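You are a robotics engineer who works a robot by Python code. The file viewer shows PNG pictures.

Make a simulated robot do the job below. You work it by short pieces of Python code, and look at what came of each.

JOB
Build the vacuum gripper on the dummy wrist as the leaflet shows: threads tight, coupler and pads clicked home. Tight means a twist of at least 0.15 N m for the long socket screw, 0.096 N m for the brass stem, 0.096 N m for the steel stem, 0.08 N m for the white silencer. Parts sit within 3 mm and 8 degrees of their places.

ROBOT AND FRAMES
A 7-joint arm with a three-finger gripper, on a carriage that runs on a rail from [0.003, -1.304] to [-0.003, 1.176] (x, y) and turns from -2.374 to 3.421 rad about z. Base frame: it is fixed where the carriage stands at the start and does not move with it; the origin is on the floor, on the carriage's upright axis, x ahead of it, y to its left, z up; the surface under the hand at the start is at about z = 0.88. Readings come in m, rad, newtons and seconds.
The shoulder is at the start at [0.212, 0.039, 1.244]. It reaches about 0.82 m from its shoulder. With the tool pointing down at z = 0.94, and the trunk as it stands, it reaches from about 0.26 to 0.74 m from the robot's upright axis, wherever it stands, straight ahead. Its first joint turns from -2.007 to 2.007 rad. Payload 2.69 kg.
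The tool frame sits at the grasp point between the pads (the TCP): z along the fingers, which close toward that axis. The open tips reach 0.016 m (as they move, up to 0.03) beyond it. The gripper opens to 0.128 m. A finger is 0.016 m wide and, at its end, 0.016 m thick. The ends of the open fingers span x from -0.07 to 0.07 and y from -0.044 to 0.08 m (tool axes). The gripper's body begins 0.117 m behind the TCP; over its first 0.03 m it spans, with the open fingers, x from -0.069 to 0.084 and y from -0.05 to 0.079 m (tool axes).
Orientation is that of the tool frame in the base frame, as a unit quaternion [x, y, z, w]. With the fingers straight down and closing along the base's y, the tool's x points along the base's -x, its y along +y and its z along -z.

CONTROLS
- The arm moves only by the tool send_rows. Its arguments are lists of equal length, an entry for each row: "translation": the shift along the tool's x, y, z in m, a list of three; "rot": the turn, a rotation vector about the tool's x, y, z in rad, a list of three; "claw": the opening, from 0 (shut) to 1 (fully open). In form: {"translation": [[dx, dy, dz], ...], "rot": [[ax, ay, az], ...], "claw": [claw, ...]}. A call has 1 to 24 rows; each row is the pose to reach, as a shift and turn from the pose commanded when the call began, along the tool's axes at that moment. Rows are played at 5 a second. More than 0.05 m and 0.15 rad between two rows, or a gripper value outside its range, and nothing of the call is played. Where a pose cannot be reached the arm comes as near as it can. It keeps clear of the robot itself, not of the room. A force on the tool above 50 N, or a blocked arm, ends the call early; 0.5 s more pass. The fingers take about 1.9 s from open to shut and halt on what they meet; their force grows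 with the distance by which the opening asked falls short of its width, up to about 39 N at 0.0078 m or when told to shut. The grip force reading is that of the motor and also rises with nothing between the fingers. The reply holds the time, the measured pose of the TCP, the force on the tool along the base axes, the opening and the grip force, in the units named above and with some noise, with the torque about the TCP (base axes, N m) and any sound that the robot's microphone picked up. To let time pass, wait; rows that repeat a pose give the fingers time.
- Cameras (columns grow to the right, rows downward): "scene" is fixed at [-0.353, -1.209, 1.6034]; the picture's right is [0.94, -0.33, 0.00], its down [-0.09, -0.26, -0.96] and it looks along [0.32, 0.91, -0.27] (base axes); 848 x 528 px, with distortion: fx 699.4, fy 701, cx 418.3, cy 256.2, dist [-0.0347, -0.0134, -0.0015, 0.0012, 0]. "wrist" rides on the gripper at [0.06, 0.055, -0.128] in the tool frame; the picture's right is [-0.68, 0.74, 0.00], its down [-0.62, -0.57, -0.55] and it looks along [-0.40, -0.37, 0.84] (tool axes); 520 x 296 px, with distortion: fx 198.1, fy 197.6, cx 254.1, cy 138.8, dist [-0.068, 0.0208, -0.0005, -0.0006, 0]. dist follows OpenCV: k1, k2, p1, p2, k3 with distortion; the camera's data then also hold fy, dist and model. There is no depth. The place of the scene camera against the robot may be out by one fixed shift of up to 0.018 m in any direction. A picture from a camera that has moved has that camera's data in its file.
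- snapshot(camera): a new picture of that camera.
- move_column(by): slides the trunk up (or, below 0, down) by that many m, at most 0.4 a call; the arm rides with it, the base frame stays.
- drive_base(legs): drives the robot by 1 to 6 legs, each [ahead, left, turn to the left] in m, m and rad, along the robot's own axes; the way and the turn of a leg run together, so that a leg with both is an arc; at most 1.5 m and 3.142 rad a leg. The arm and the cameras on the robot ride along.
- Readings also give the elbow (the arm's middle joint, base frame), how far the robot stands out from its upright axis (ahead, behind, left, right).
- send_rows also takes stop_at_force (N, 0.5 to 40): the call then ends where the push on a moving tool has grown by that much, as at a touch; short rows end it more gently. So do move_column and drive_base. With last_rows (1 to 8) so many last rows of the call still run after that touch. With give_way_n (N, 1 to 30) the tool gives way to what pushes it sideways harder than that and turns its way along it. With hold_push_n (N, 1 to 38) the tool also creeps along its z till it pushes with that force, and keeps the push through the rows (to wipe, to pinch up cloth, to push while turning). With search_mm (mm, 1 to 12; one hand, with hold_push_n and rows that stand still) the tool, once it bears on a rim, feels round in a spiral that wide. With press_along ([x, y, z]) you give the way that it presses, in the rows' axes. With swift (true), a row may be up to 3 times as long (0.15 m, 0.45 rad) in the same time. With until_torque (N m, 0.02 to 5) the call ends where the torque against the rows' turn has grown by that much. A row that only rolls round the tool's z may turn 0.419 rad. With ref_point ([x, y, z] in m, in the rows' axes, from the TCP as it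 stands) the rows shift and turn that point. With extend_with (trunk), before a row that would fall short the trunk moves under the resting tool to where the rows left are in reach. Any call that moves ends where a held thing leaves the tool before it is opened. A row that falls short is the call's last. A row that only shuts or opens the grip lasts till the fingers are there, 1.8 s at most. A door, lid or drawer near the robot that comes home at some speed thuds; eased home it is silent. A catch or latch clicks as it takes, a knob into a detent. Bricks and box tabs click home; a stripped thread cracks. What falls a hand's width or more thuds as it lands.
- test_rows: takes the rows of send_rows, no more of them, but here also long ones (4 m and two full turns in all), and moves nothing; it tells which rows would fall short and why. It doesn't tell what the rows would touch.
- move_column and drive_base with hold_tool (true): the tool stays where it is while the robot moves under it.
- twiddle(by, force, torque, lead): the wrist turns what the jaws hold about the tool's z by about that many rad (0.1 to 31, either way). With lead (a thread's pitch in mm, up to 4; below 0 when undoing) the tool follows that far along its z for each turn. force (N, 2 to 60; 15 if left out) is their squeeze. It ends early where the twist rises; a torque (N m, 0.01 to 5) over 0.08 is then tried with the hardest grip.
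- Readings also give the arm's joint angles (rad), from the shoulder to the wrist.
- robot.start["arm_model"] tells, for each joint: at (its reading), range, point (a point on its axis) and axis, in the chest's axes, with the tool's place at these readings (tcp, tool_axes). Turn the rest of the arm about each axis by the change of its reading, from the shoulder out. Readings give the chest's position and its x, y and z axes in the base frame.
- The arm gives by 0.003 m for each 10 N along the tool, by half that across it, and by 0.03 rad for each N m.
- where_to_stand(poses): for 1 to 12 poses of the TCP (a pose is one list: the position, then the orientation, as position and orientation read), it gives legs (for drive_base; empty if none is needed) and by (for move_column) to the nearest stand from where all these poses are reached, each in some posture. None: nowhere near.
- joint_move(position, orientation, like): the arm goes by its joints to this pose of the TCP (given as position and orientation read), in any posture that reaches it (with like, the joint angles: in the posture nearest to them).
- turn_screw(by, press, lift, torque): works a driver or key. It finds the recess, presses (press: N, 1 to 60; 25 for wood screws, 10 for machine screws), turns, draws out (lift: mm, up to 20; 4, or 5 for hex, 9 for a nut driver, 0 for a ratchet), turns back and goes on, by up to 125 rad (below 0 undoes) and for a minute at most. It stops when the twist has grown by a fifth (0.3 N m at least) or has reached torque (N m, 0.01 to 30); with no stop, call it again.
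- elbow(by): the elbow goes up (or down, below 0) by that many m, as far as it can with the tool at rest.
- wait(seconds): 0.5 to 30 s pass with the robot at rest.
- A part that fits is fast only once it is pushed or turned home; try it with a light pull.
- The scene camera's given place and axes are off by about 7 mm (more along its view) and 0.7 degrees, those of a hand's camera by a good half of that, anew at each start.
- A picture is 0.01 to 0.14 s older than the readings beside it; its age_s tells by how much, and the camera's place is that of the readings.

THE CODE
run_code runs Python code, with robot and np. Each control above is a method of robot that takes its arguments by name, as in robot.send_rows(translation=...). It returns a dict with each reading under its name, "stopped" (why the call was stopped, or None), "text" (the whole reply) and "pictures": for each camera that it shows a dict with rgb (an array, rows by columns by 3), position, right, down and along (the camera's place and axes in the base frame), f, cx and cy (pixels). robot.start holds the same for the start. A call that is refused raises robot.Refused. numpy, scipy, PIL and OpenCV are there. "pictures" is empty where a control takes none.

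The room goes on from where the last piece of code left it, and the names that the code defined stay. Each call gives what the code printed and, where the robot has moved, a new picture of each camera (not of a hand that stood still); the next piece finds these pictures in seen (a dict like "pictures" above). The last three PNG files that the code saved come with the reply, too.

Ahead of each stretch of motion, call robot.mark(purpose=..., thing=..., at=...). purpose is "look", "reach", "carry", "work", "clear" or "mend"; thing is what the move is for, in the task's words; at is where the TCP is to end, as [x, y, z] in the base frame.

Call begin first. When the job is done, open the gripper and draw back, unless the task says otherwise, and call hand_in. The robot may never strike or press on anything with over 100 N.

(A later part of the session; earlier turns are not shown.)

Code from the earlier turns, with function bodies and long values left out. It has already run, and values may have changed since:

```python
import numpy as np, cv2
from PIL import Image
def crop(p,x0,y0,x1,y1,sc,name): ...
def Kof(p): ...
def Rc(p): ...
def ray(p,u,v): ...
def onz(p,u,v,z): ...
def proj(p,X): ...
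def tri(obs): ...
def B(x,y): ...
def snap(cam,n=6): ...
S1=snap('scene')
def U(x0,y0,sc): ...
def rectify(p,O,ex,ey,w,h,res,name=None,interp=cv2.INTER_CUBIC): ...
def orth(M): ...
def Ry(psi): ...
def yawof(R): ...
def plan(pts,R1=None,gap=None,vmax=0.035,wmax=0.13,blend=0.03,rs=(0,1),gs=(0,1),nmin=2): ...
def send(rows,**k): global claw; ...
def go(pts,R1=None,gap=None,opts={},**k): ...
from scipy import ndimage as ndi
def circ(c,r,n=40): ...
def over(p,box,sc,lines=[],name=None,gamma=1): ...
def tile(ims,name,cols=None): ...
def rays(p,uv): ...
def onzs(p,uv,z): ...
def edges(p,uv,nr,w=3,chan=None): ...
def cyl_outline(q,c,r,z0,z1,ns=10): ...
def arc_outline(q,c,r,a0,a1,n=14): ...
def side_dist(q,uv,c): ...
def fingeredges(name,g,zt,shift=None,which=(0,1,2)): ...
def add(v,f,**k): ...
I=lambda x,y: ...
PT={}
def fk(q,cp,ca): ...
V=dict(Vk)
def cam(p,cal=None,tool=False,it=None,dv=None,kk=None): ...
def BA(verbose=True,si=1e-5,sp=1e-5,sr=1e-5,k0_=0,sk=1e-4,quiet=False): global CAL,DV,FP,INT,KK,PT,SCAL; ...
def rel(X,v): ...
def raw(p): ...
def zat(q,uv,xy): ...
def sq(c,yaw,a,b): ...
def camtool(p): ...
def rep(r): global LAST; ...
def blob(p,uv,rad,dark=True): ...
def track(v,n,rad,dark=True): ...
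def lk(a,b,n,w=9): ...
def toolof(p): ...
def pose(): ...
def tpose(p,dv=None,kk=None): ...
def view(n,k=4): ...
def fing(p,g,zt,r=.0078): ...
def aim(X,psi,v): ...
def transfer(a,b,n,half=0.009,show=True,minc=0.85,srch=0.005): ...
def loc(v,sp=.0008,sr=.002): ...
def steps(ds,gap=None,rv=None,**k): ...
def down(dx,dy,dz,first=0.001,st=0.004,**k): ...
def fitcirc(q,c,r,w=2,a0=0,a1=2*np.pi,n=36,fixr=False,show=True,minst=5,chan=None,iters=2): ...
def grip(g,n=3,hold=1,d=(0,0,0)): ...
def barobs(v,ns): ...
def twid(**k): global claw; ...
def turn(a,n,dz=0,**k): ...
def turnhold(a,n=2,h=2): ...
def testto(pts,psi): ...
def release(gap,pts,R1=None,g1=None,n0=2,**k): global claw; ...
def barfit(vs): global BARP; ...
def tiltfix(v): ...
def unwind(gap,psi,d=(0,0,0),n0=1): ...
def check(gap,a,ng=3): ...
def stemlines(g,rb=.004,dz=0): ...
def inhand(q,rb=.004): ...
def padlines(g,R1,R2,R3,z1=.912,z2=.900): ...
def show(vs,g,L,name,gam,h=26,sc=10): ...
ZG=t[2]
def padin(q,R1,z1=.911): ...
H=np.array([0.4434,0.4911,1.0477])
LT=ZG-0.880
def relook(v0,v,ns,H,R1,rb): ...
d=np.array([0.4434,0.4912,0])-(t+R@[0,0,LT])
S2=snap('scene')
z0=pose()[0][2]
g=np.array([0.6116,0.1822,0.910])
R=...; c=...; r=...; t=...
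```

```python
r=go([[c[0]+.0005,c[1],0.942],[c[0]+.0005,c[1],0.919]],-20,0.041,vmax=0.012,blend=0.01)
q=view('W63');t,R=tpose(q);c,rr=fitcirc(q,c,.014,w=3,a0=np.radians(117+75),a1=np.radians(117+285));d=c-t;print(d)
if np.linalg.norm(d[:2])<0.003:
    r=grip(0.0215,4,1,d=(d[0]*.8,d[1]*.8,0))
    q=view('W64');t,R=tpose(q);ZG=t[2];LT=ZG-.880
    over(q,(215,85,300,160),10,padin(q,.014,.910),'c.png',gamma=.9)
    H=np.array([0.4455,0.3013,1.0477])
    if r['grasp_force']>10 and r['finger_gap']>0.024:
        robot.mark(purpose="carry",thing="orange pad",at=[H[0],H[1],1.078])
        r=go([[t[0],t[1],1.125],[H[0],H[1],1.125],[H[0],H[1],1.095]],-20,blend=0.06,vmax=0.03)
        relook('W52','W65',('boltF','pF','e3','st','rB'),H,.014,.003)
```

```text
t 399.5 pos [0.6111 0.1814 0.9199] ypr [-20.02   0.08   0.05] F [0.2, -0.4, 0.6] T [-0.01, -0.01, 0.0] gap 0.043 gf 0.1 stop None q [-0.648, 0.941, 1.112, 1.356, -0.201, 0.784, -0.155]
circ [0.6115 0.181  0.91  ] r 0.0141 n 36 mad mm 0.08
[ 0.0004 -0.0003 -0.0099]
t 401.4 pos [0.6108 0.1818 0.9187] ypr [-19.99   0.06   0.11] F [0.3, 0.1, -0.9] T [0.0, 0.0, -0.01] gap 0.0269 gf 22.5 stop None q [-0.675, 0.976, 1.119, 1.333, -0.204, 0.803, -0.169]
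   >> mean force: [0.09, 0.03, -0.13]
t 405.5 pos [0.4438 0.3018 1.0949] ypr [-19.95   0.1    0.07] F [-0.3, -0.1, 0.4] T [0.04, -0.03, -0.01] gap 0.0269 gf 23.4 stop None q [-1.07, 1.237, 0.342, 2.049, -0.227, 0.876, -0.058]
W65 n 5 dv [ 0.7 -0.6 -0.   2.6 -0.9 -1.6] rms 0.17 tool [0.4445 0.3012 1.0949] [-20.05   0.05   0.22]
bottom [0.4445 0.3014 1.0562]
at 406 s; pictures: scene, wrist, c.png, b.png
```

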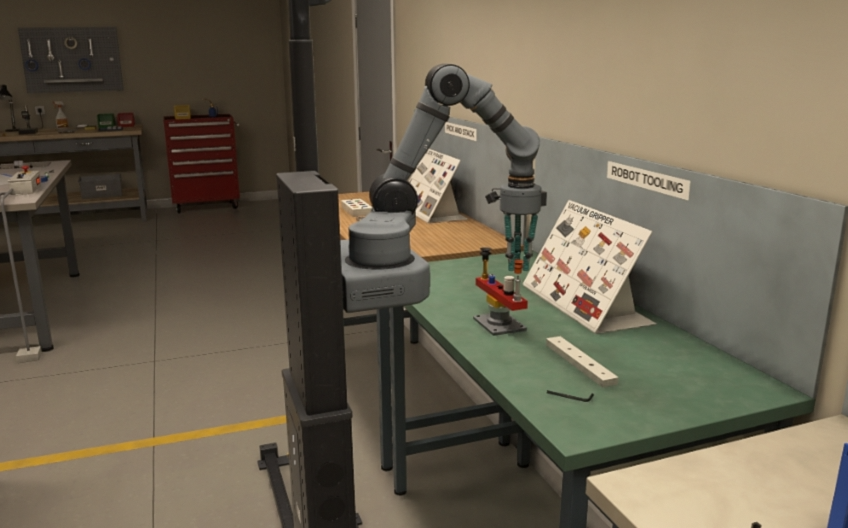

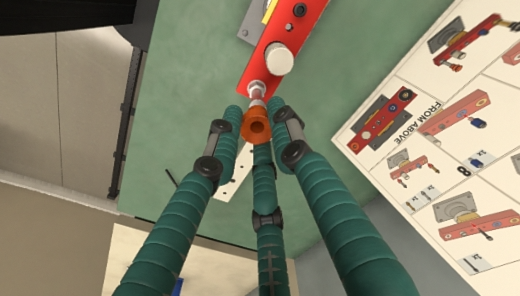

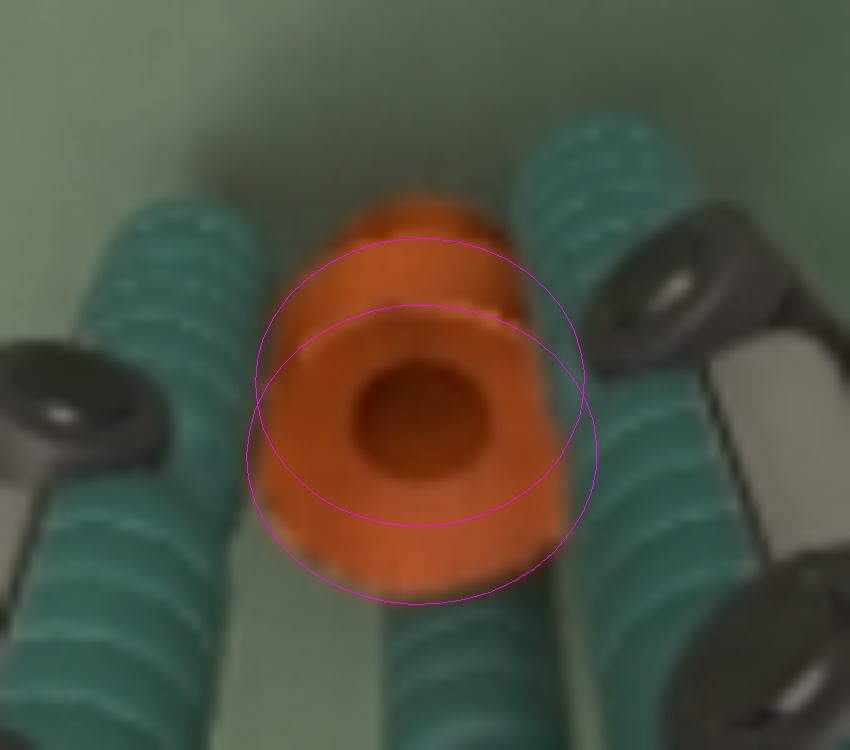

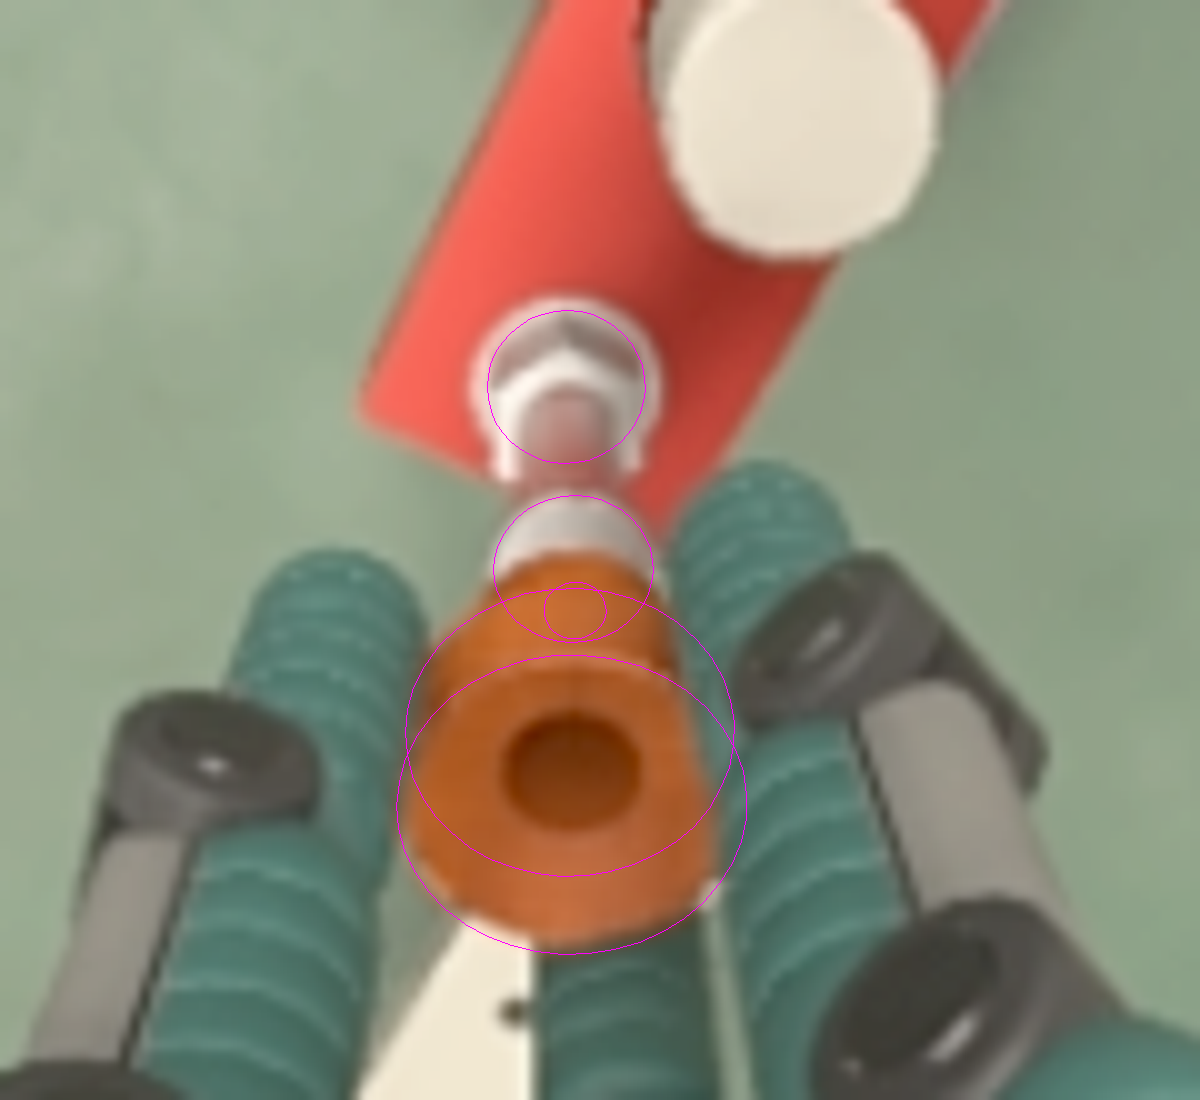

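```python
robot.mark(purpose="work",thing="orange pad",at=[H[0],H[1],1.078])
r=steps([[0.0008,0,-0.003],[0.0008,0,-0.005]])
NS=('boltF','pF','e3','st','rB');relook('W65','W66',NS,H,.014,.003)
t,R=tpose(V['W66']);d=H-(t+R@[0,0,LT]);print(d)
if np.linalg.norm(d[:2])<0.0012:
    r=down(d[0]*.7,d[1]*.7,(t[2]-LT)-1.0395+0.0025,first=0.0005,st=0.002,stop_at_force=9)
    relook('W66','W67',NS,H,.014,.003)
S2=snap('scene');crop(S2,470,240,545,315,13,'a.png')
```

```text
t 406.2 pos [0.4462 0.3014 1.0912] ypr [-20.08   0.08   0.08] F [0.3, 1.0, -1.4] T [0.0, 0.0, 0.02] gap 0.0269 gf 23.3 stop None q [-1.068, 1.239, 0.354, 2.049, -0.222, 0.86, -0.054]
W66 n 5 dv [-0.3 -0.4 -0.4  2.2 -0.1 -0.8] rms 0.16 tool [0.4459 0.3009 1.0908] [-20.13   0.08   0.2 ]
bottom [0.4459 0.3011 1.0521]
[-0.0004  0.0002 -0.0044]
t 408.3 pos [0.4455 0.3008 1.0782] ypr [-20.08   0.01  -0.08] F [-0.2, -1.5, 8.7] T [-0.15, 0.12, 0.01] gap 0.0269 gf 22.6 stop None q [-1.077, 1.246, 0.387, 2.063, -0.211, 0.803, -0.031]
   >> heard: snap
W67 n 5 dv [-0.1 -0.4 -0.1  2.6  0.  -1.1] rms 0.17 tool [0.4454 0.3004 1.0781] [-20.14   0.01   0.07]
bottom [0.4454 0.3005 1.0394]
at 408 s; pictures: scene, wrist, b.png, a.png
```

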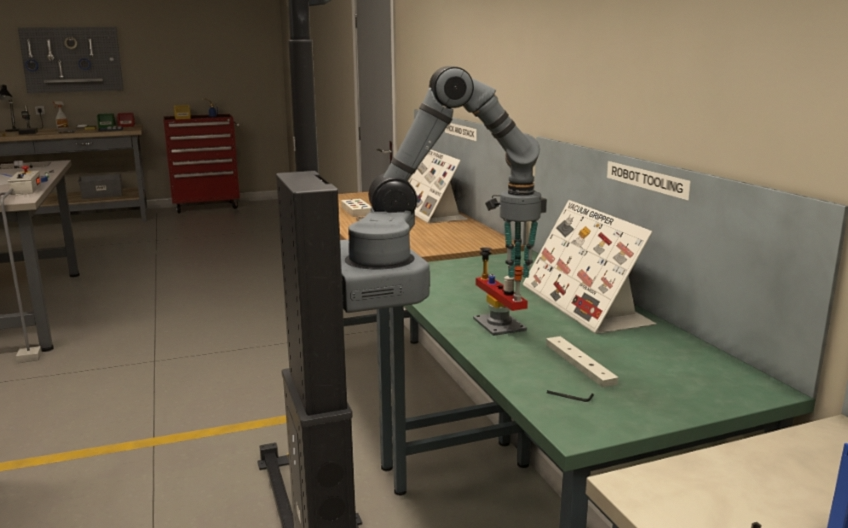

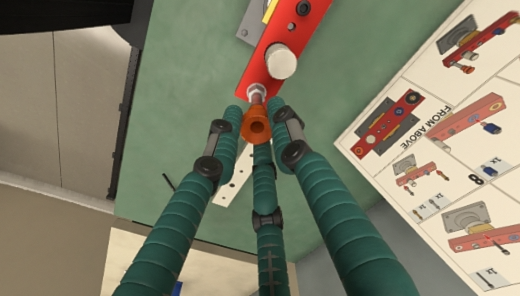

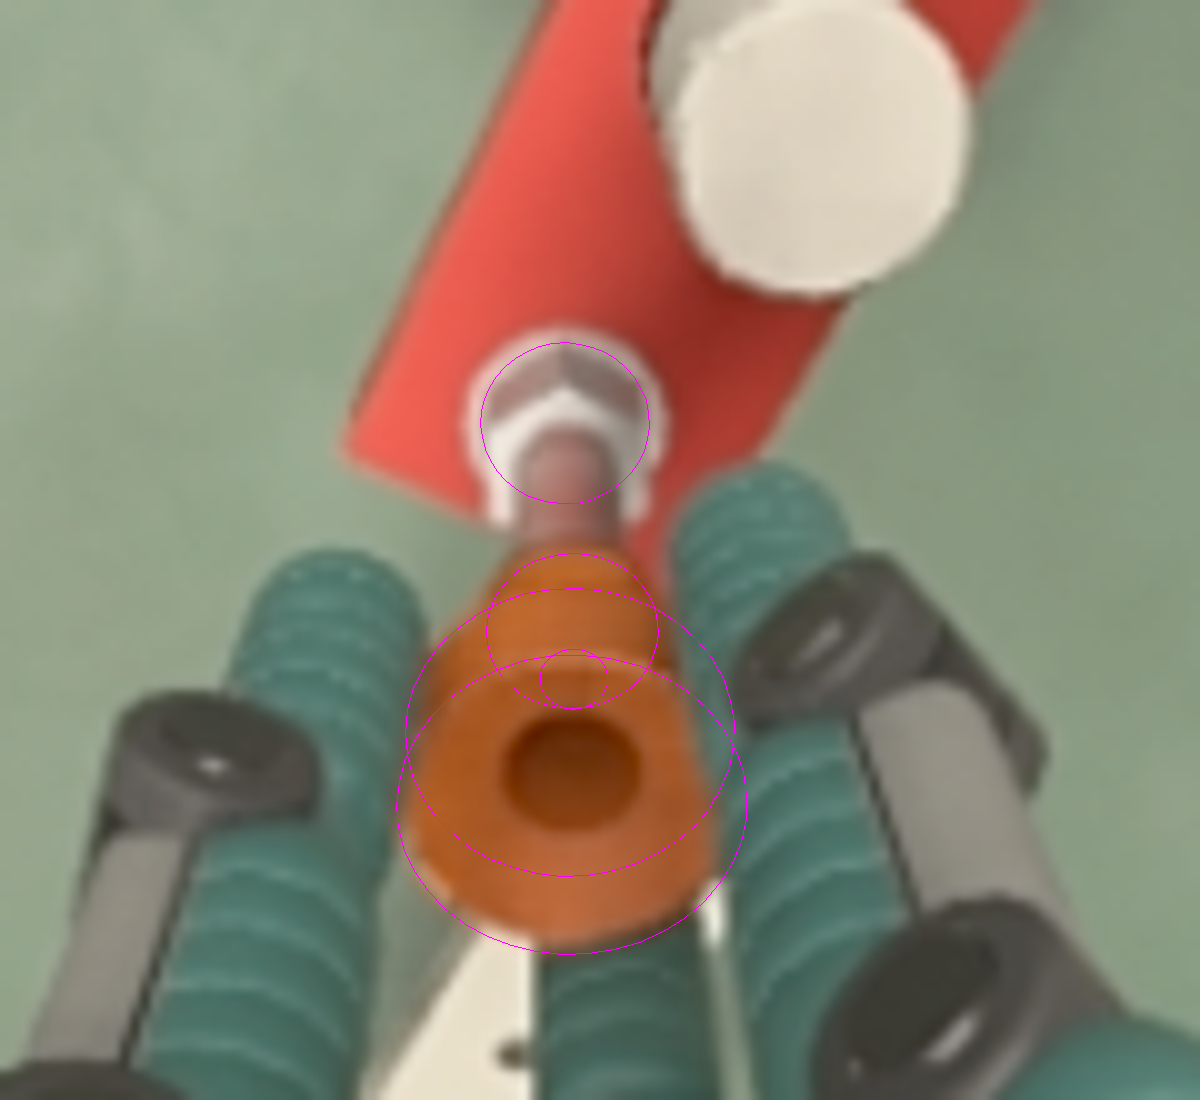

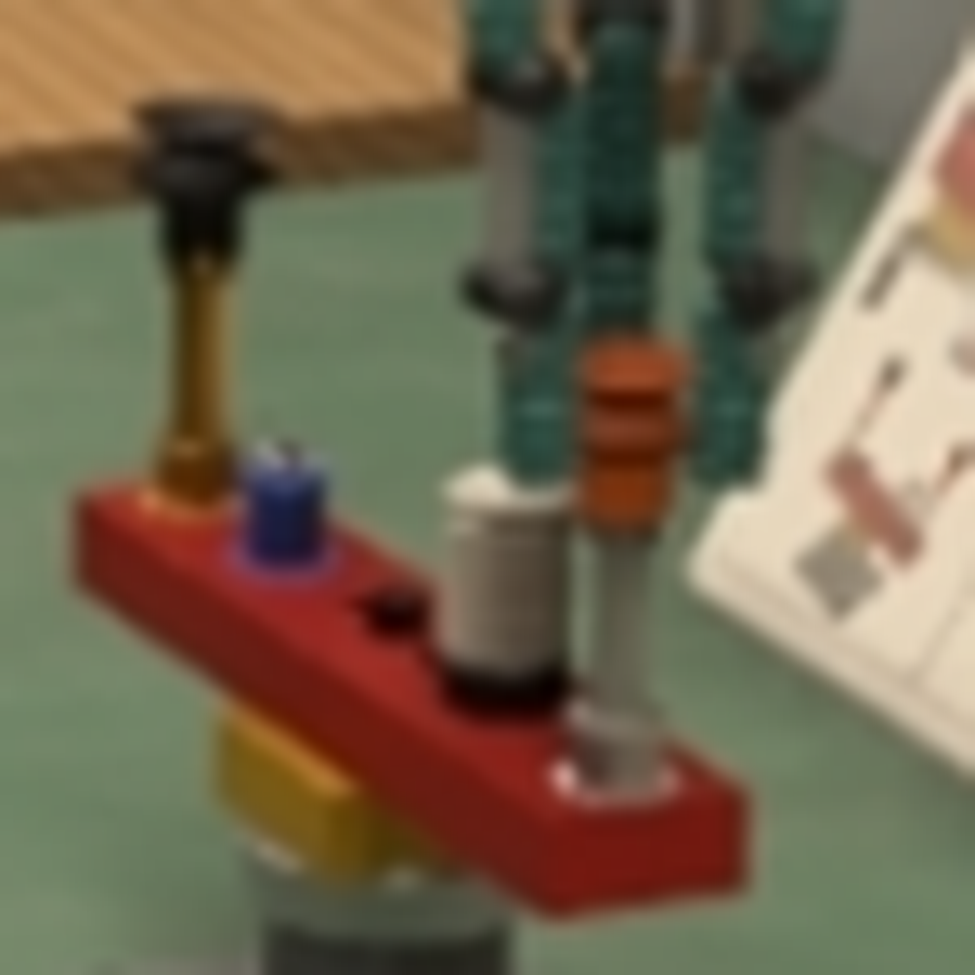

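```python
z0=pose()[0][2]
r=steps([[0,0,0.002],[0,0,0.0041],[0,0,0.0041],[0,0,0.0041]])
t,R=pose()
if r['mean force'][2]<-1.3 and t[2]-z0<0.0012:
    robot.mark(purpose="clear",thing="vacuum gripper",at=[t[0],t[1],1.24])
    r=release(0.042,[[t[0],t[1],1.24]],-20,0.128,n0=2,vmax=0.028)
    q=view('W68')
    S2=snap('scene');crop(S2,460,235,550,340,10,'a.png')
    ims=[]
    for v in('W27','W28','W53','W67'):
        im=rectify(cam(V[v]),PT['rc']+[.009,.009,.008],[0,-1,0],[-1,0,0],.018,.018,.00005);ims.append(Image.fromarray((255*(im/255.)**.5).astype(np.uint8)))
    tile(ims,'b.png')
    tile([Image.fromarray(p['rgb'][190:420,420:690]).resize((810,690),Image.LANCZOS) for p in(S1,S2)],'c.png')
```

```text
t 409.2 pos [0.4455 0.3016 1.0778] ypr [-20.01   0.14  -0.2 ] F [-1.1, -2.0, -3.2] T [-0.21, 0.06, -0.03] gap 0.0269 gf 22.9 stop None q [-1.077, 1.243, 0.386, 2.065, -0.216, 0.806, -0.028]
   >> mean force: [-0.97, -2.3, -2.55]
t 412.1 pos [0.4455 0.3008 1.241 ] ypr [-19.96  -0.44  -0.19] F [-0.6, -0.3, -0.3] T [0.0, 0.01, 0.0] gap 0.1279 gf 0.1 stop None q [-0.908, 1.044, 0.07, 1.752, -0.461, 1.562, -0.251]
at 412 s; pictures: scene, wrist, a.png, b.png, c.png
```

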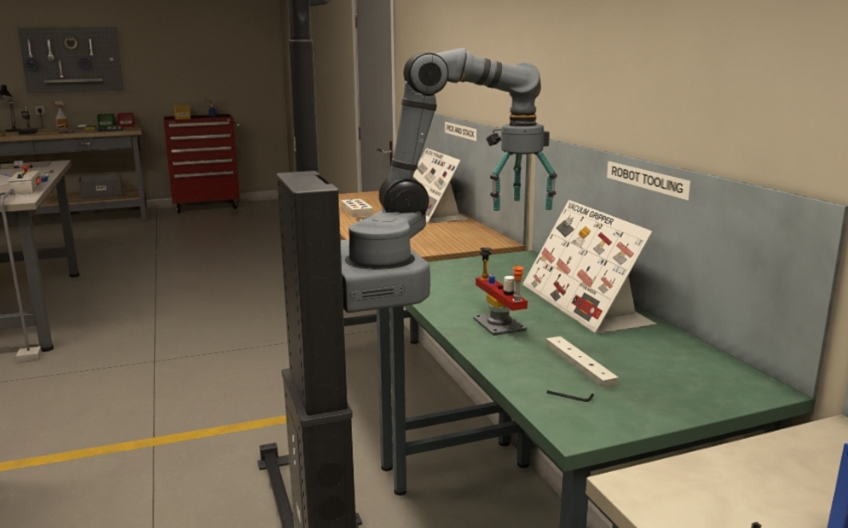

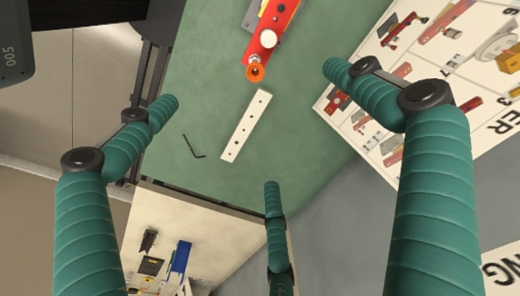

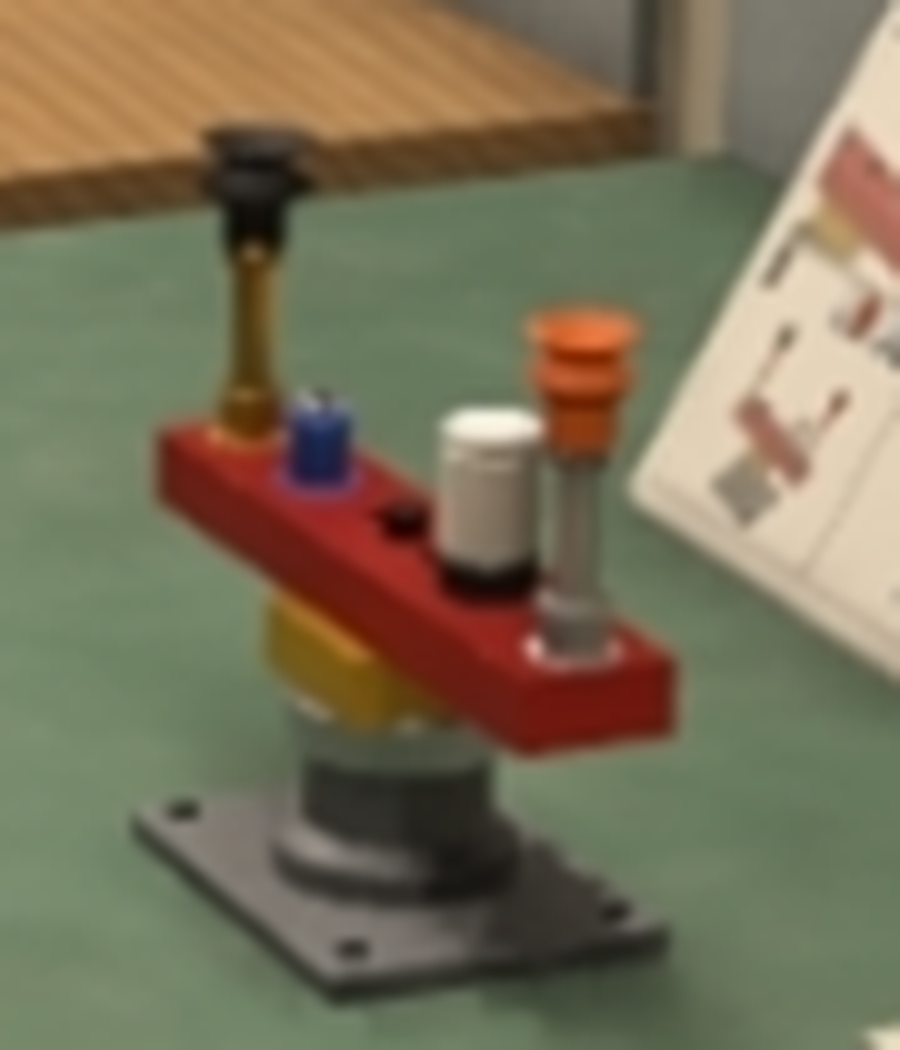

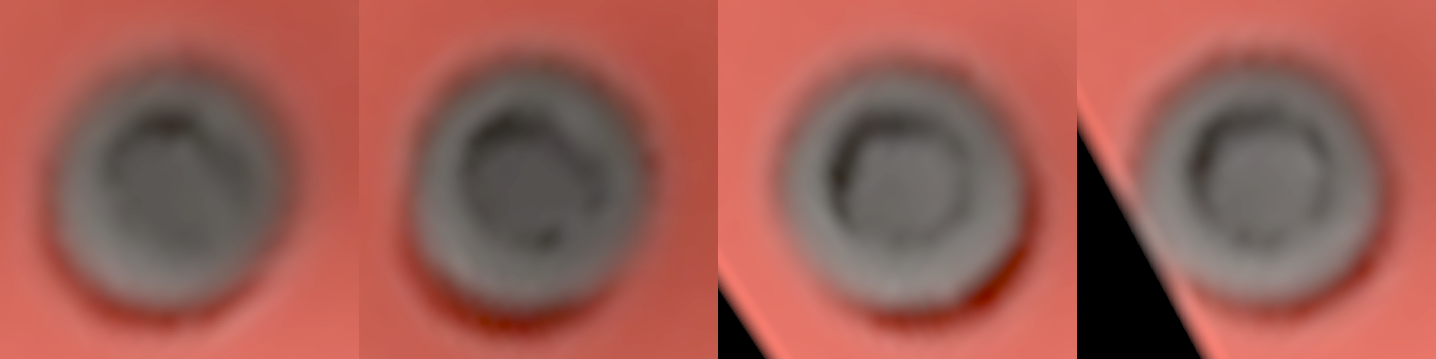

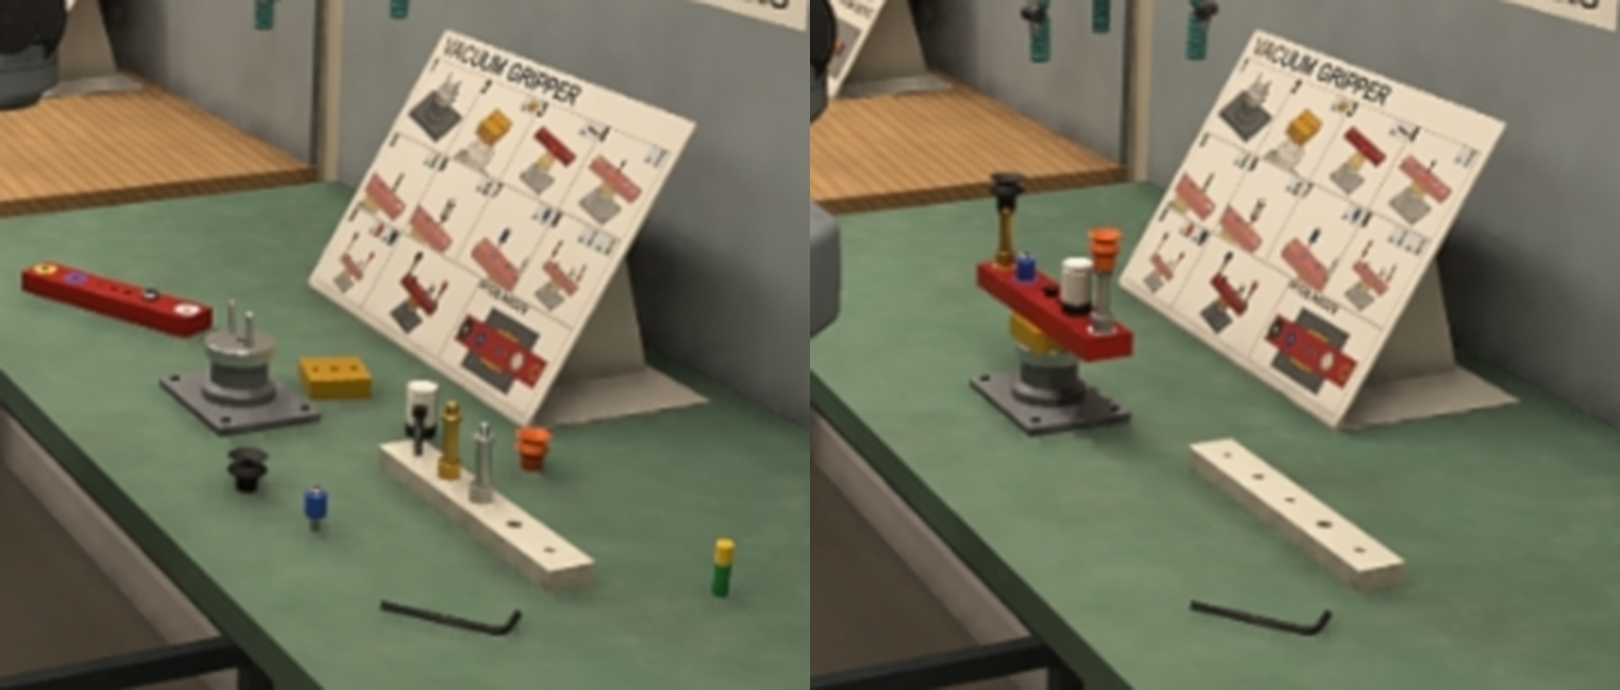

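```python
ims=[];acc={}
for grp,vs in(('early',('W27','W28','W31','W32','W33')),('mid',('W35','W36')),('late',('W52','W53','W54')),('last',('W65','W66','W67'))):
    A_=[]
    for v in vs:
        q=cam(V[v]);c,_=fitcirc(q,PT['rc']+[0,0,.0078],.0035,w=1.5,show=False,minst=1)
        im=rectify(q,c+[.008,.008,0],[0,-1,0],[-1,0,0],.016001,.016001,.00005).astype(float);g=im.mean(2)
        a=np.linspace(0,2*np.pi,180,endpoint=False);rr=np.linspace(.0030,.0042,7)[:,None]/.00005
        P=ndi.map_coordinates(g,[159.5-rr*np.sin(a),159.5+rr*np.cos(a)],order=1).mean(0);z=(-P*np.exp(6j*a)).mean()
        print(v,'hex corner deg %.1f amp %.2f'%(np.degrees(np.angle(z))/6%60,abs(z)));A_.append(im)
    ims.append(Image.fromarray((255*(np.mean(A_,0)/255.)**.5).astype(np.uint8)))
tile(ims,'b.png')
S3=snap('scene',8);print('scene change since drawing back',np.abs(S3['rgb'][240:340,465:535].astype(float)-S2['rgb'][240:340,465:535]).mean())
qs=cam(S3);tile([over(qs,(465,238,540,320),12,[circ([.4434,.4912,1.0695],.0165),circ([.4455,.3013,1.0695],.014),circ([.4448,.348,1.028],.013),circ([.4439,.4482,1.006],.006)])],'a.png')
```

```text
W27 hex corner deg 50.5 amp 0.20
W28 hex corner deg 37.5 amp 0.26
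W31 hex corner deg 24.4 amp 0.64
W32 hex corner deg 14.2 amp 0.23
W33 hex corner deg 20.9 amp 0.45
W35 hex corner deg 15.3 amp 0.47
W36 hex corner deg 24.4 amp 0.39
W52 hex corner deg 42.7 amp 0.69
W53 hex corner deg 35.2 amp 0.27
W54 hex corner deg 54.6 amp 0.53
W65 hex corner deg 47.0 amp 0.73
W66 hex corner deg 29.2 amp 0.15
W67 hex corner deg 32.4 amp 0.78
scene change since drawing back 0.32247619047619047
at 412 s; pictures: b.png, a.png
```

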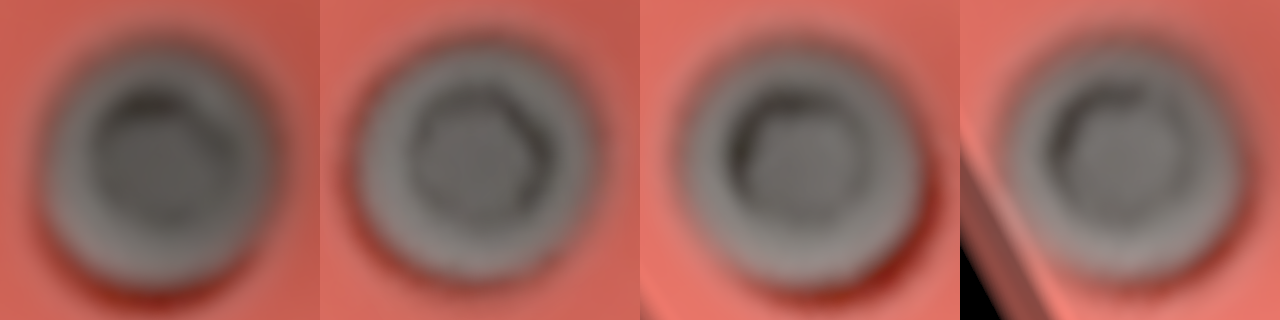

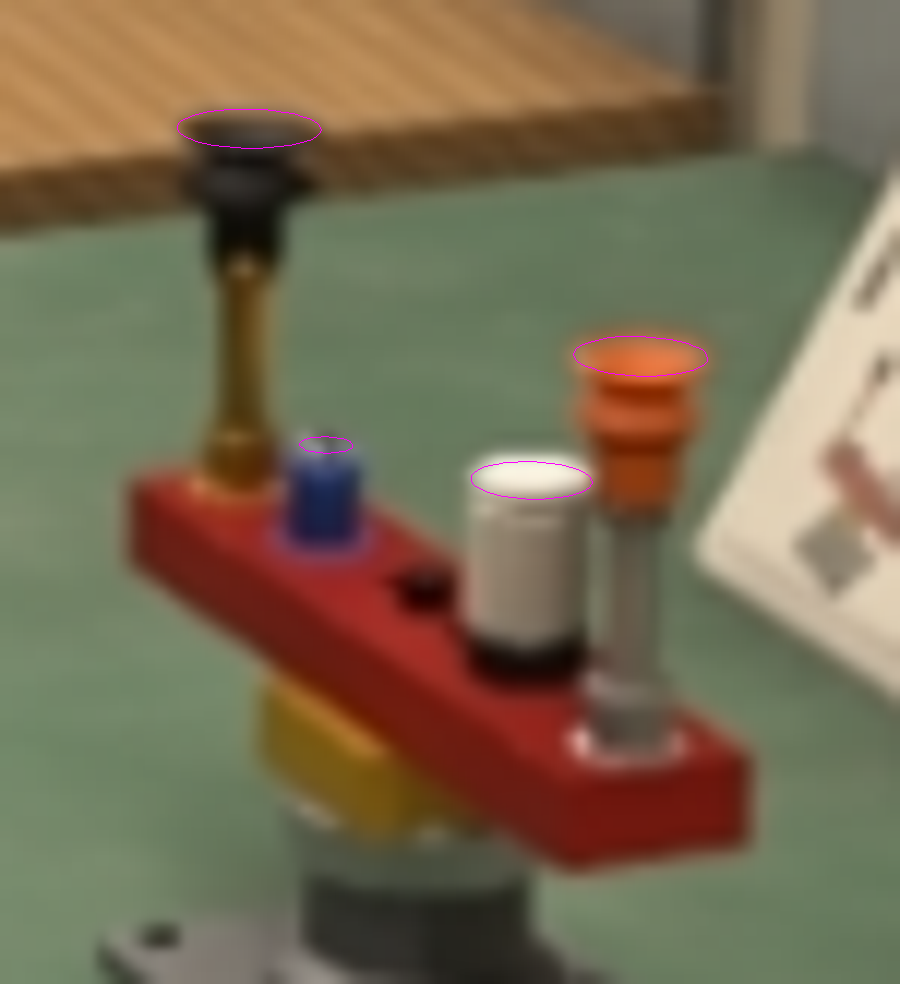

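Request:
hand_in()

```text
Handed in.
```

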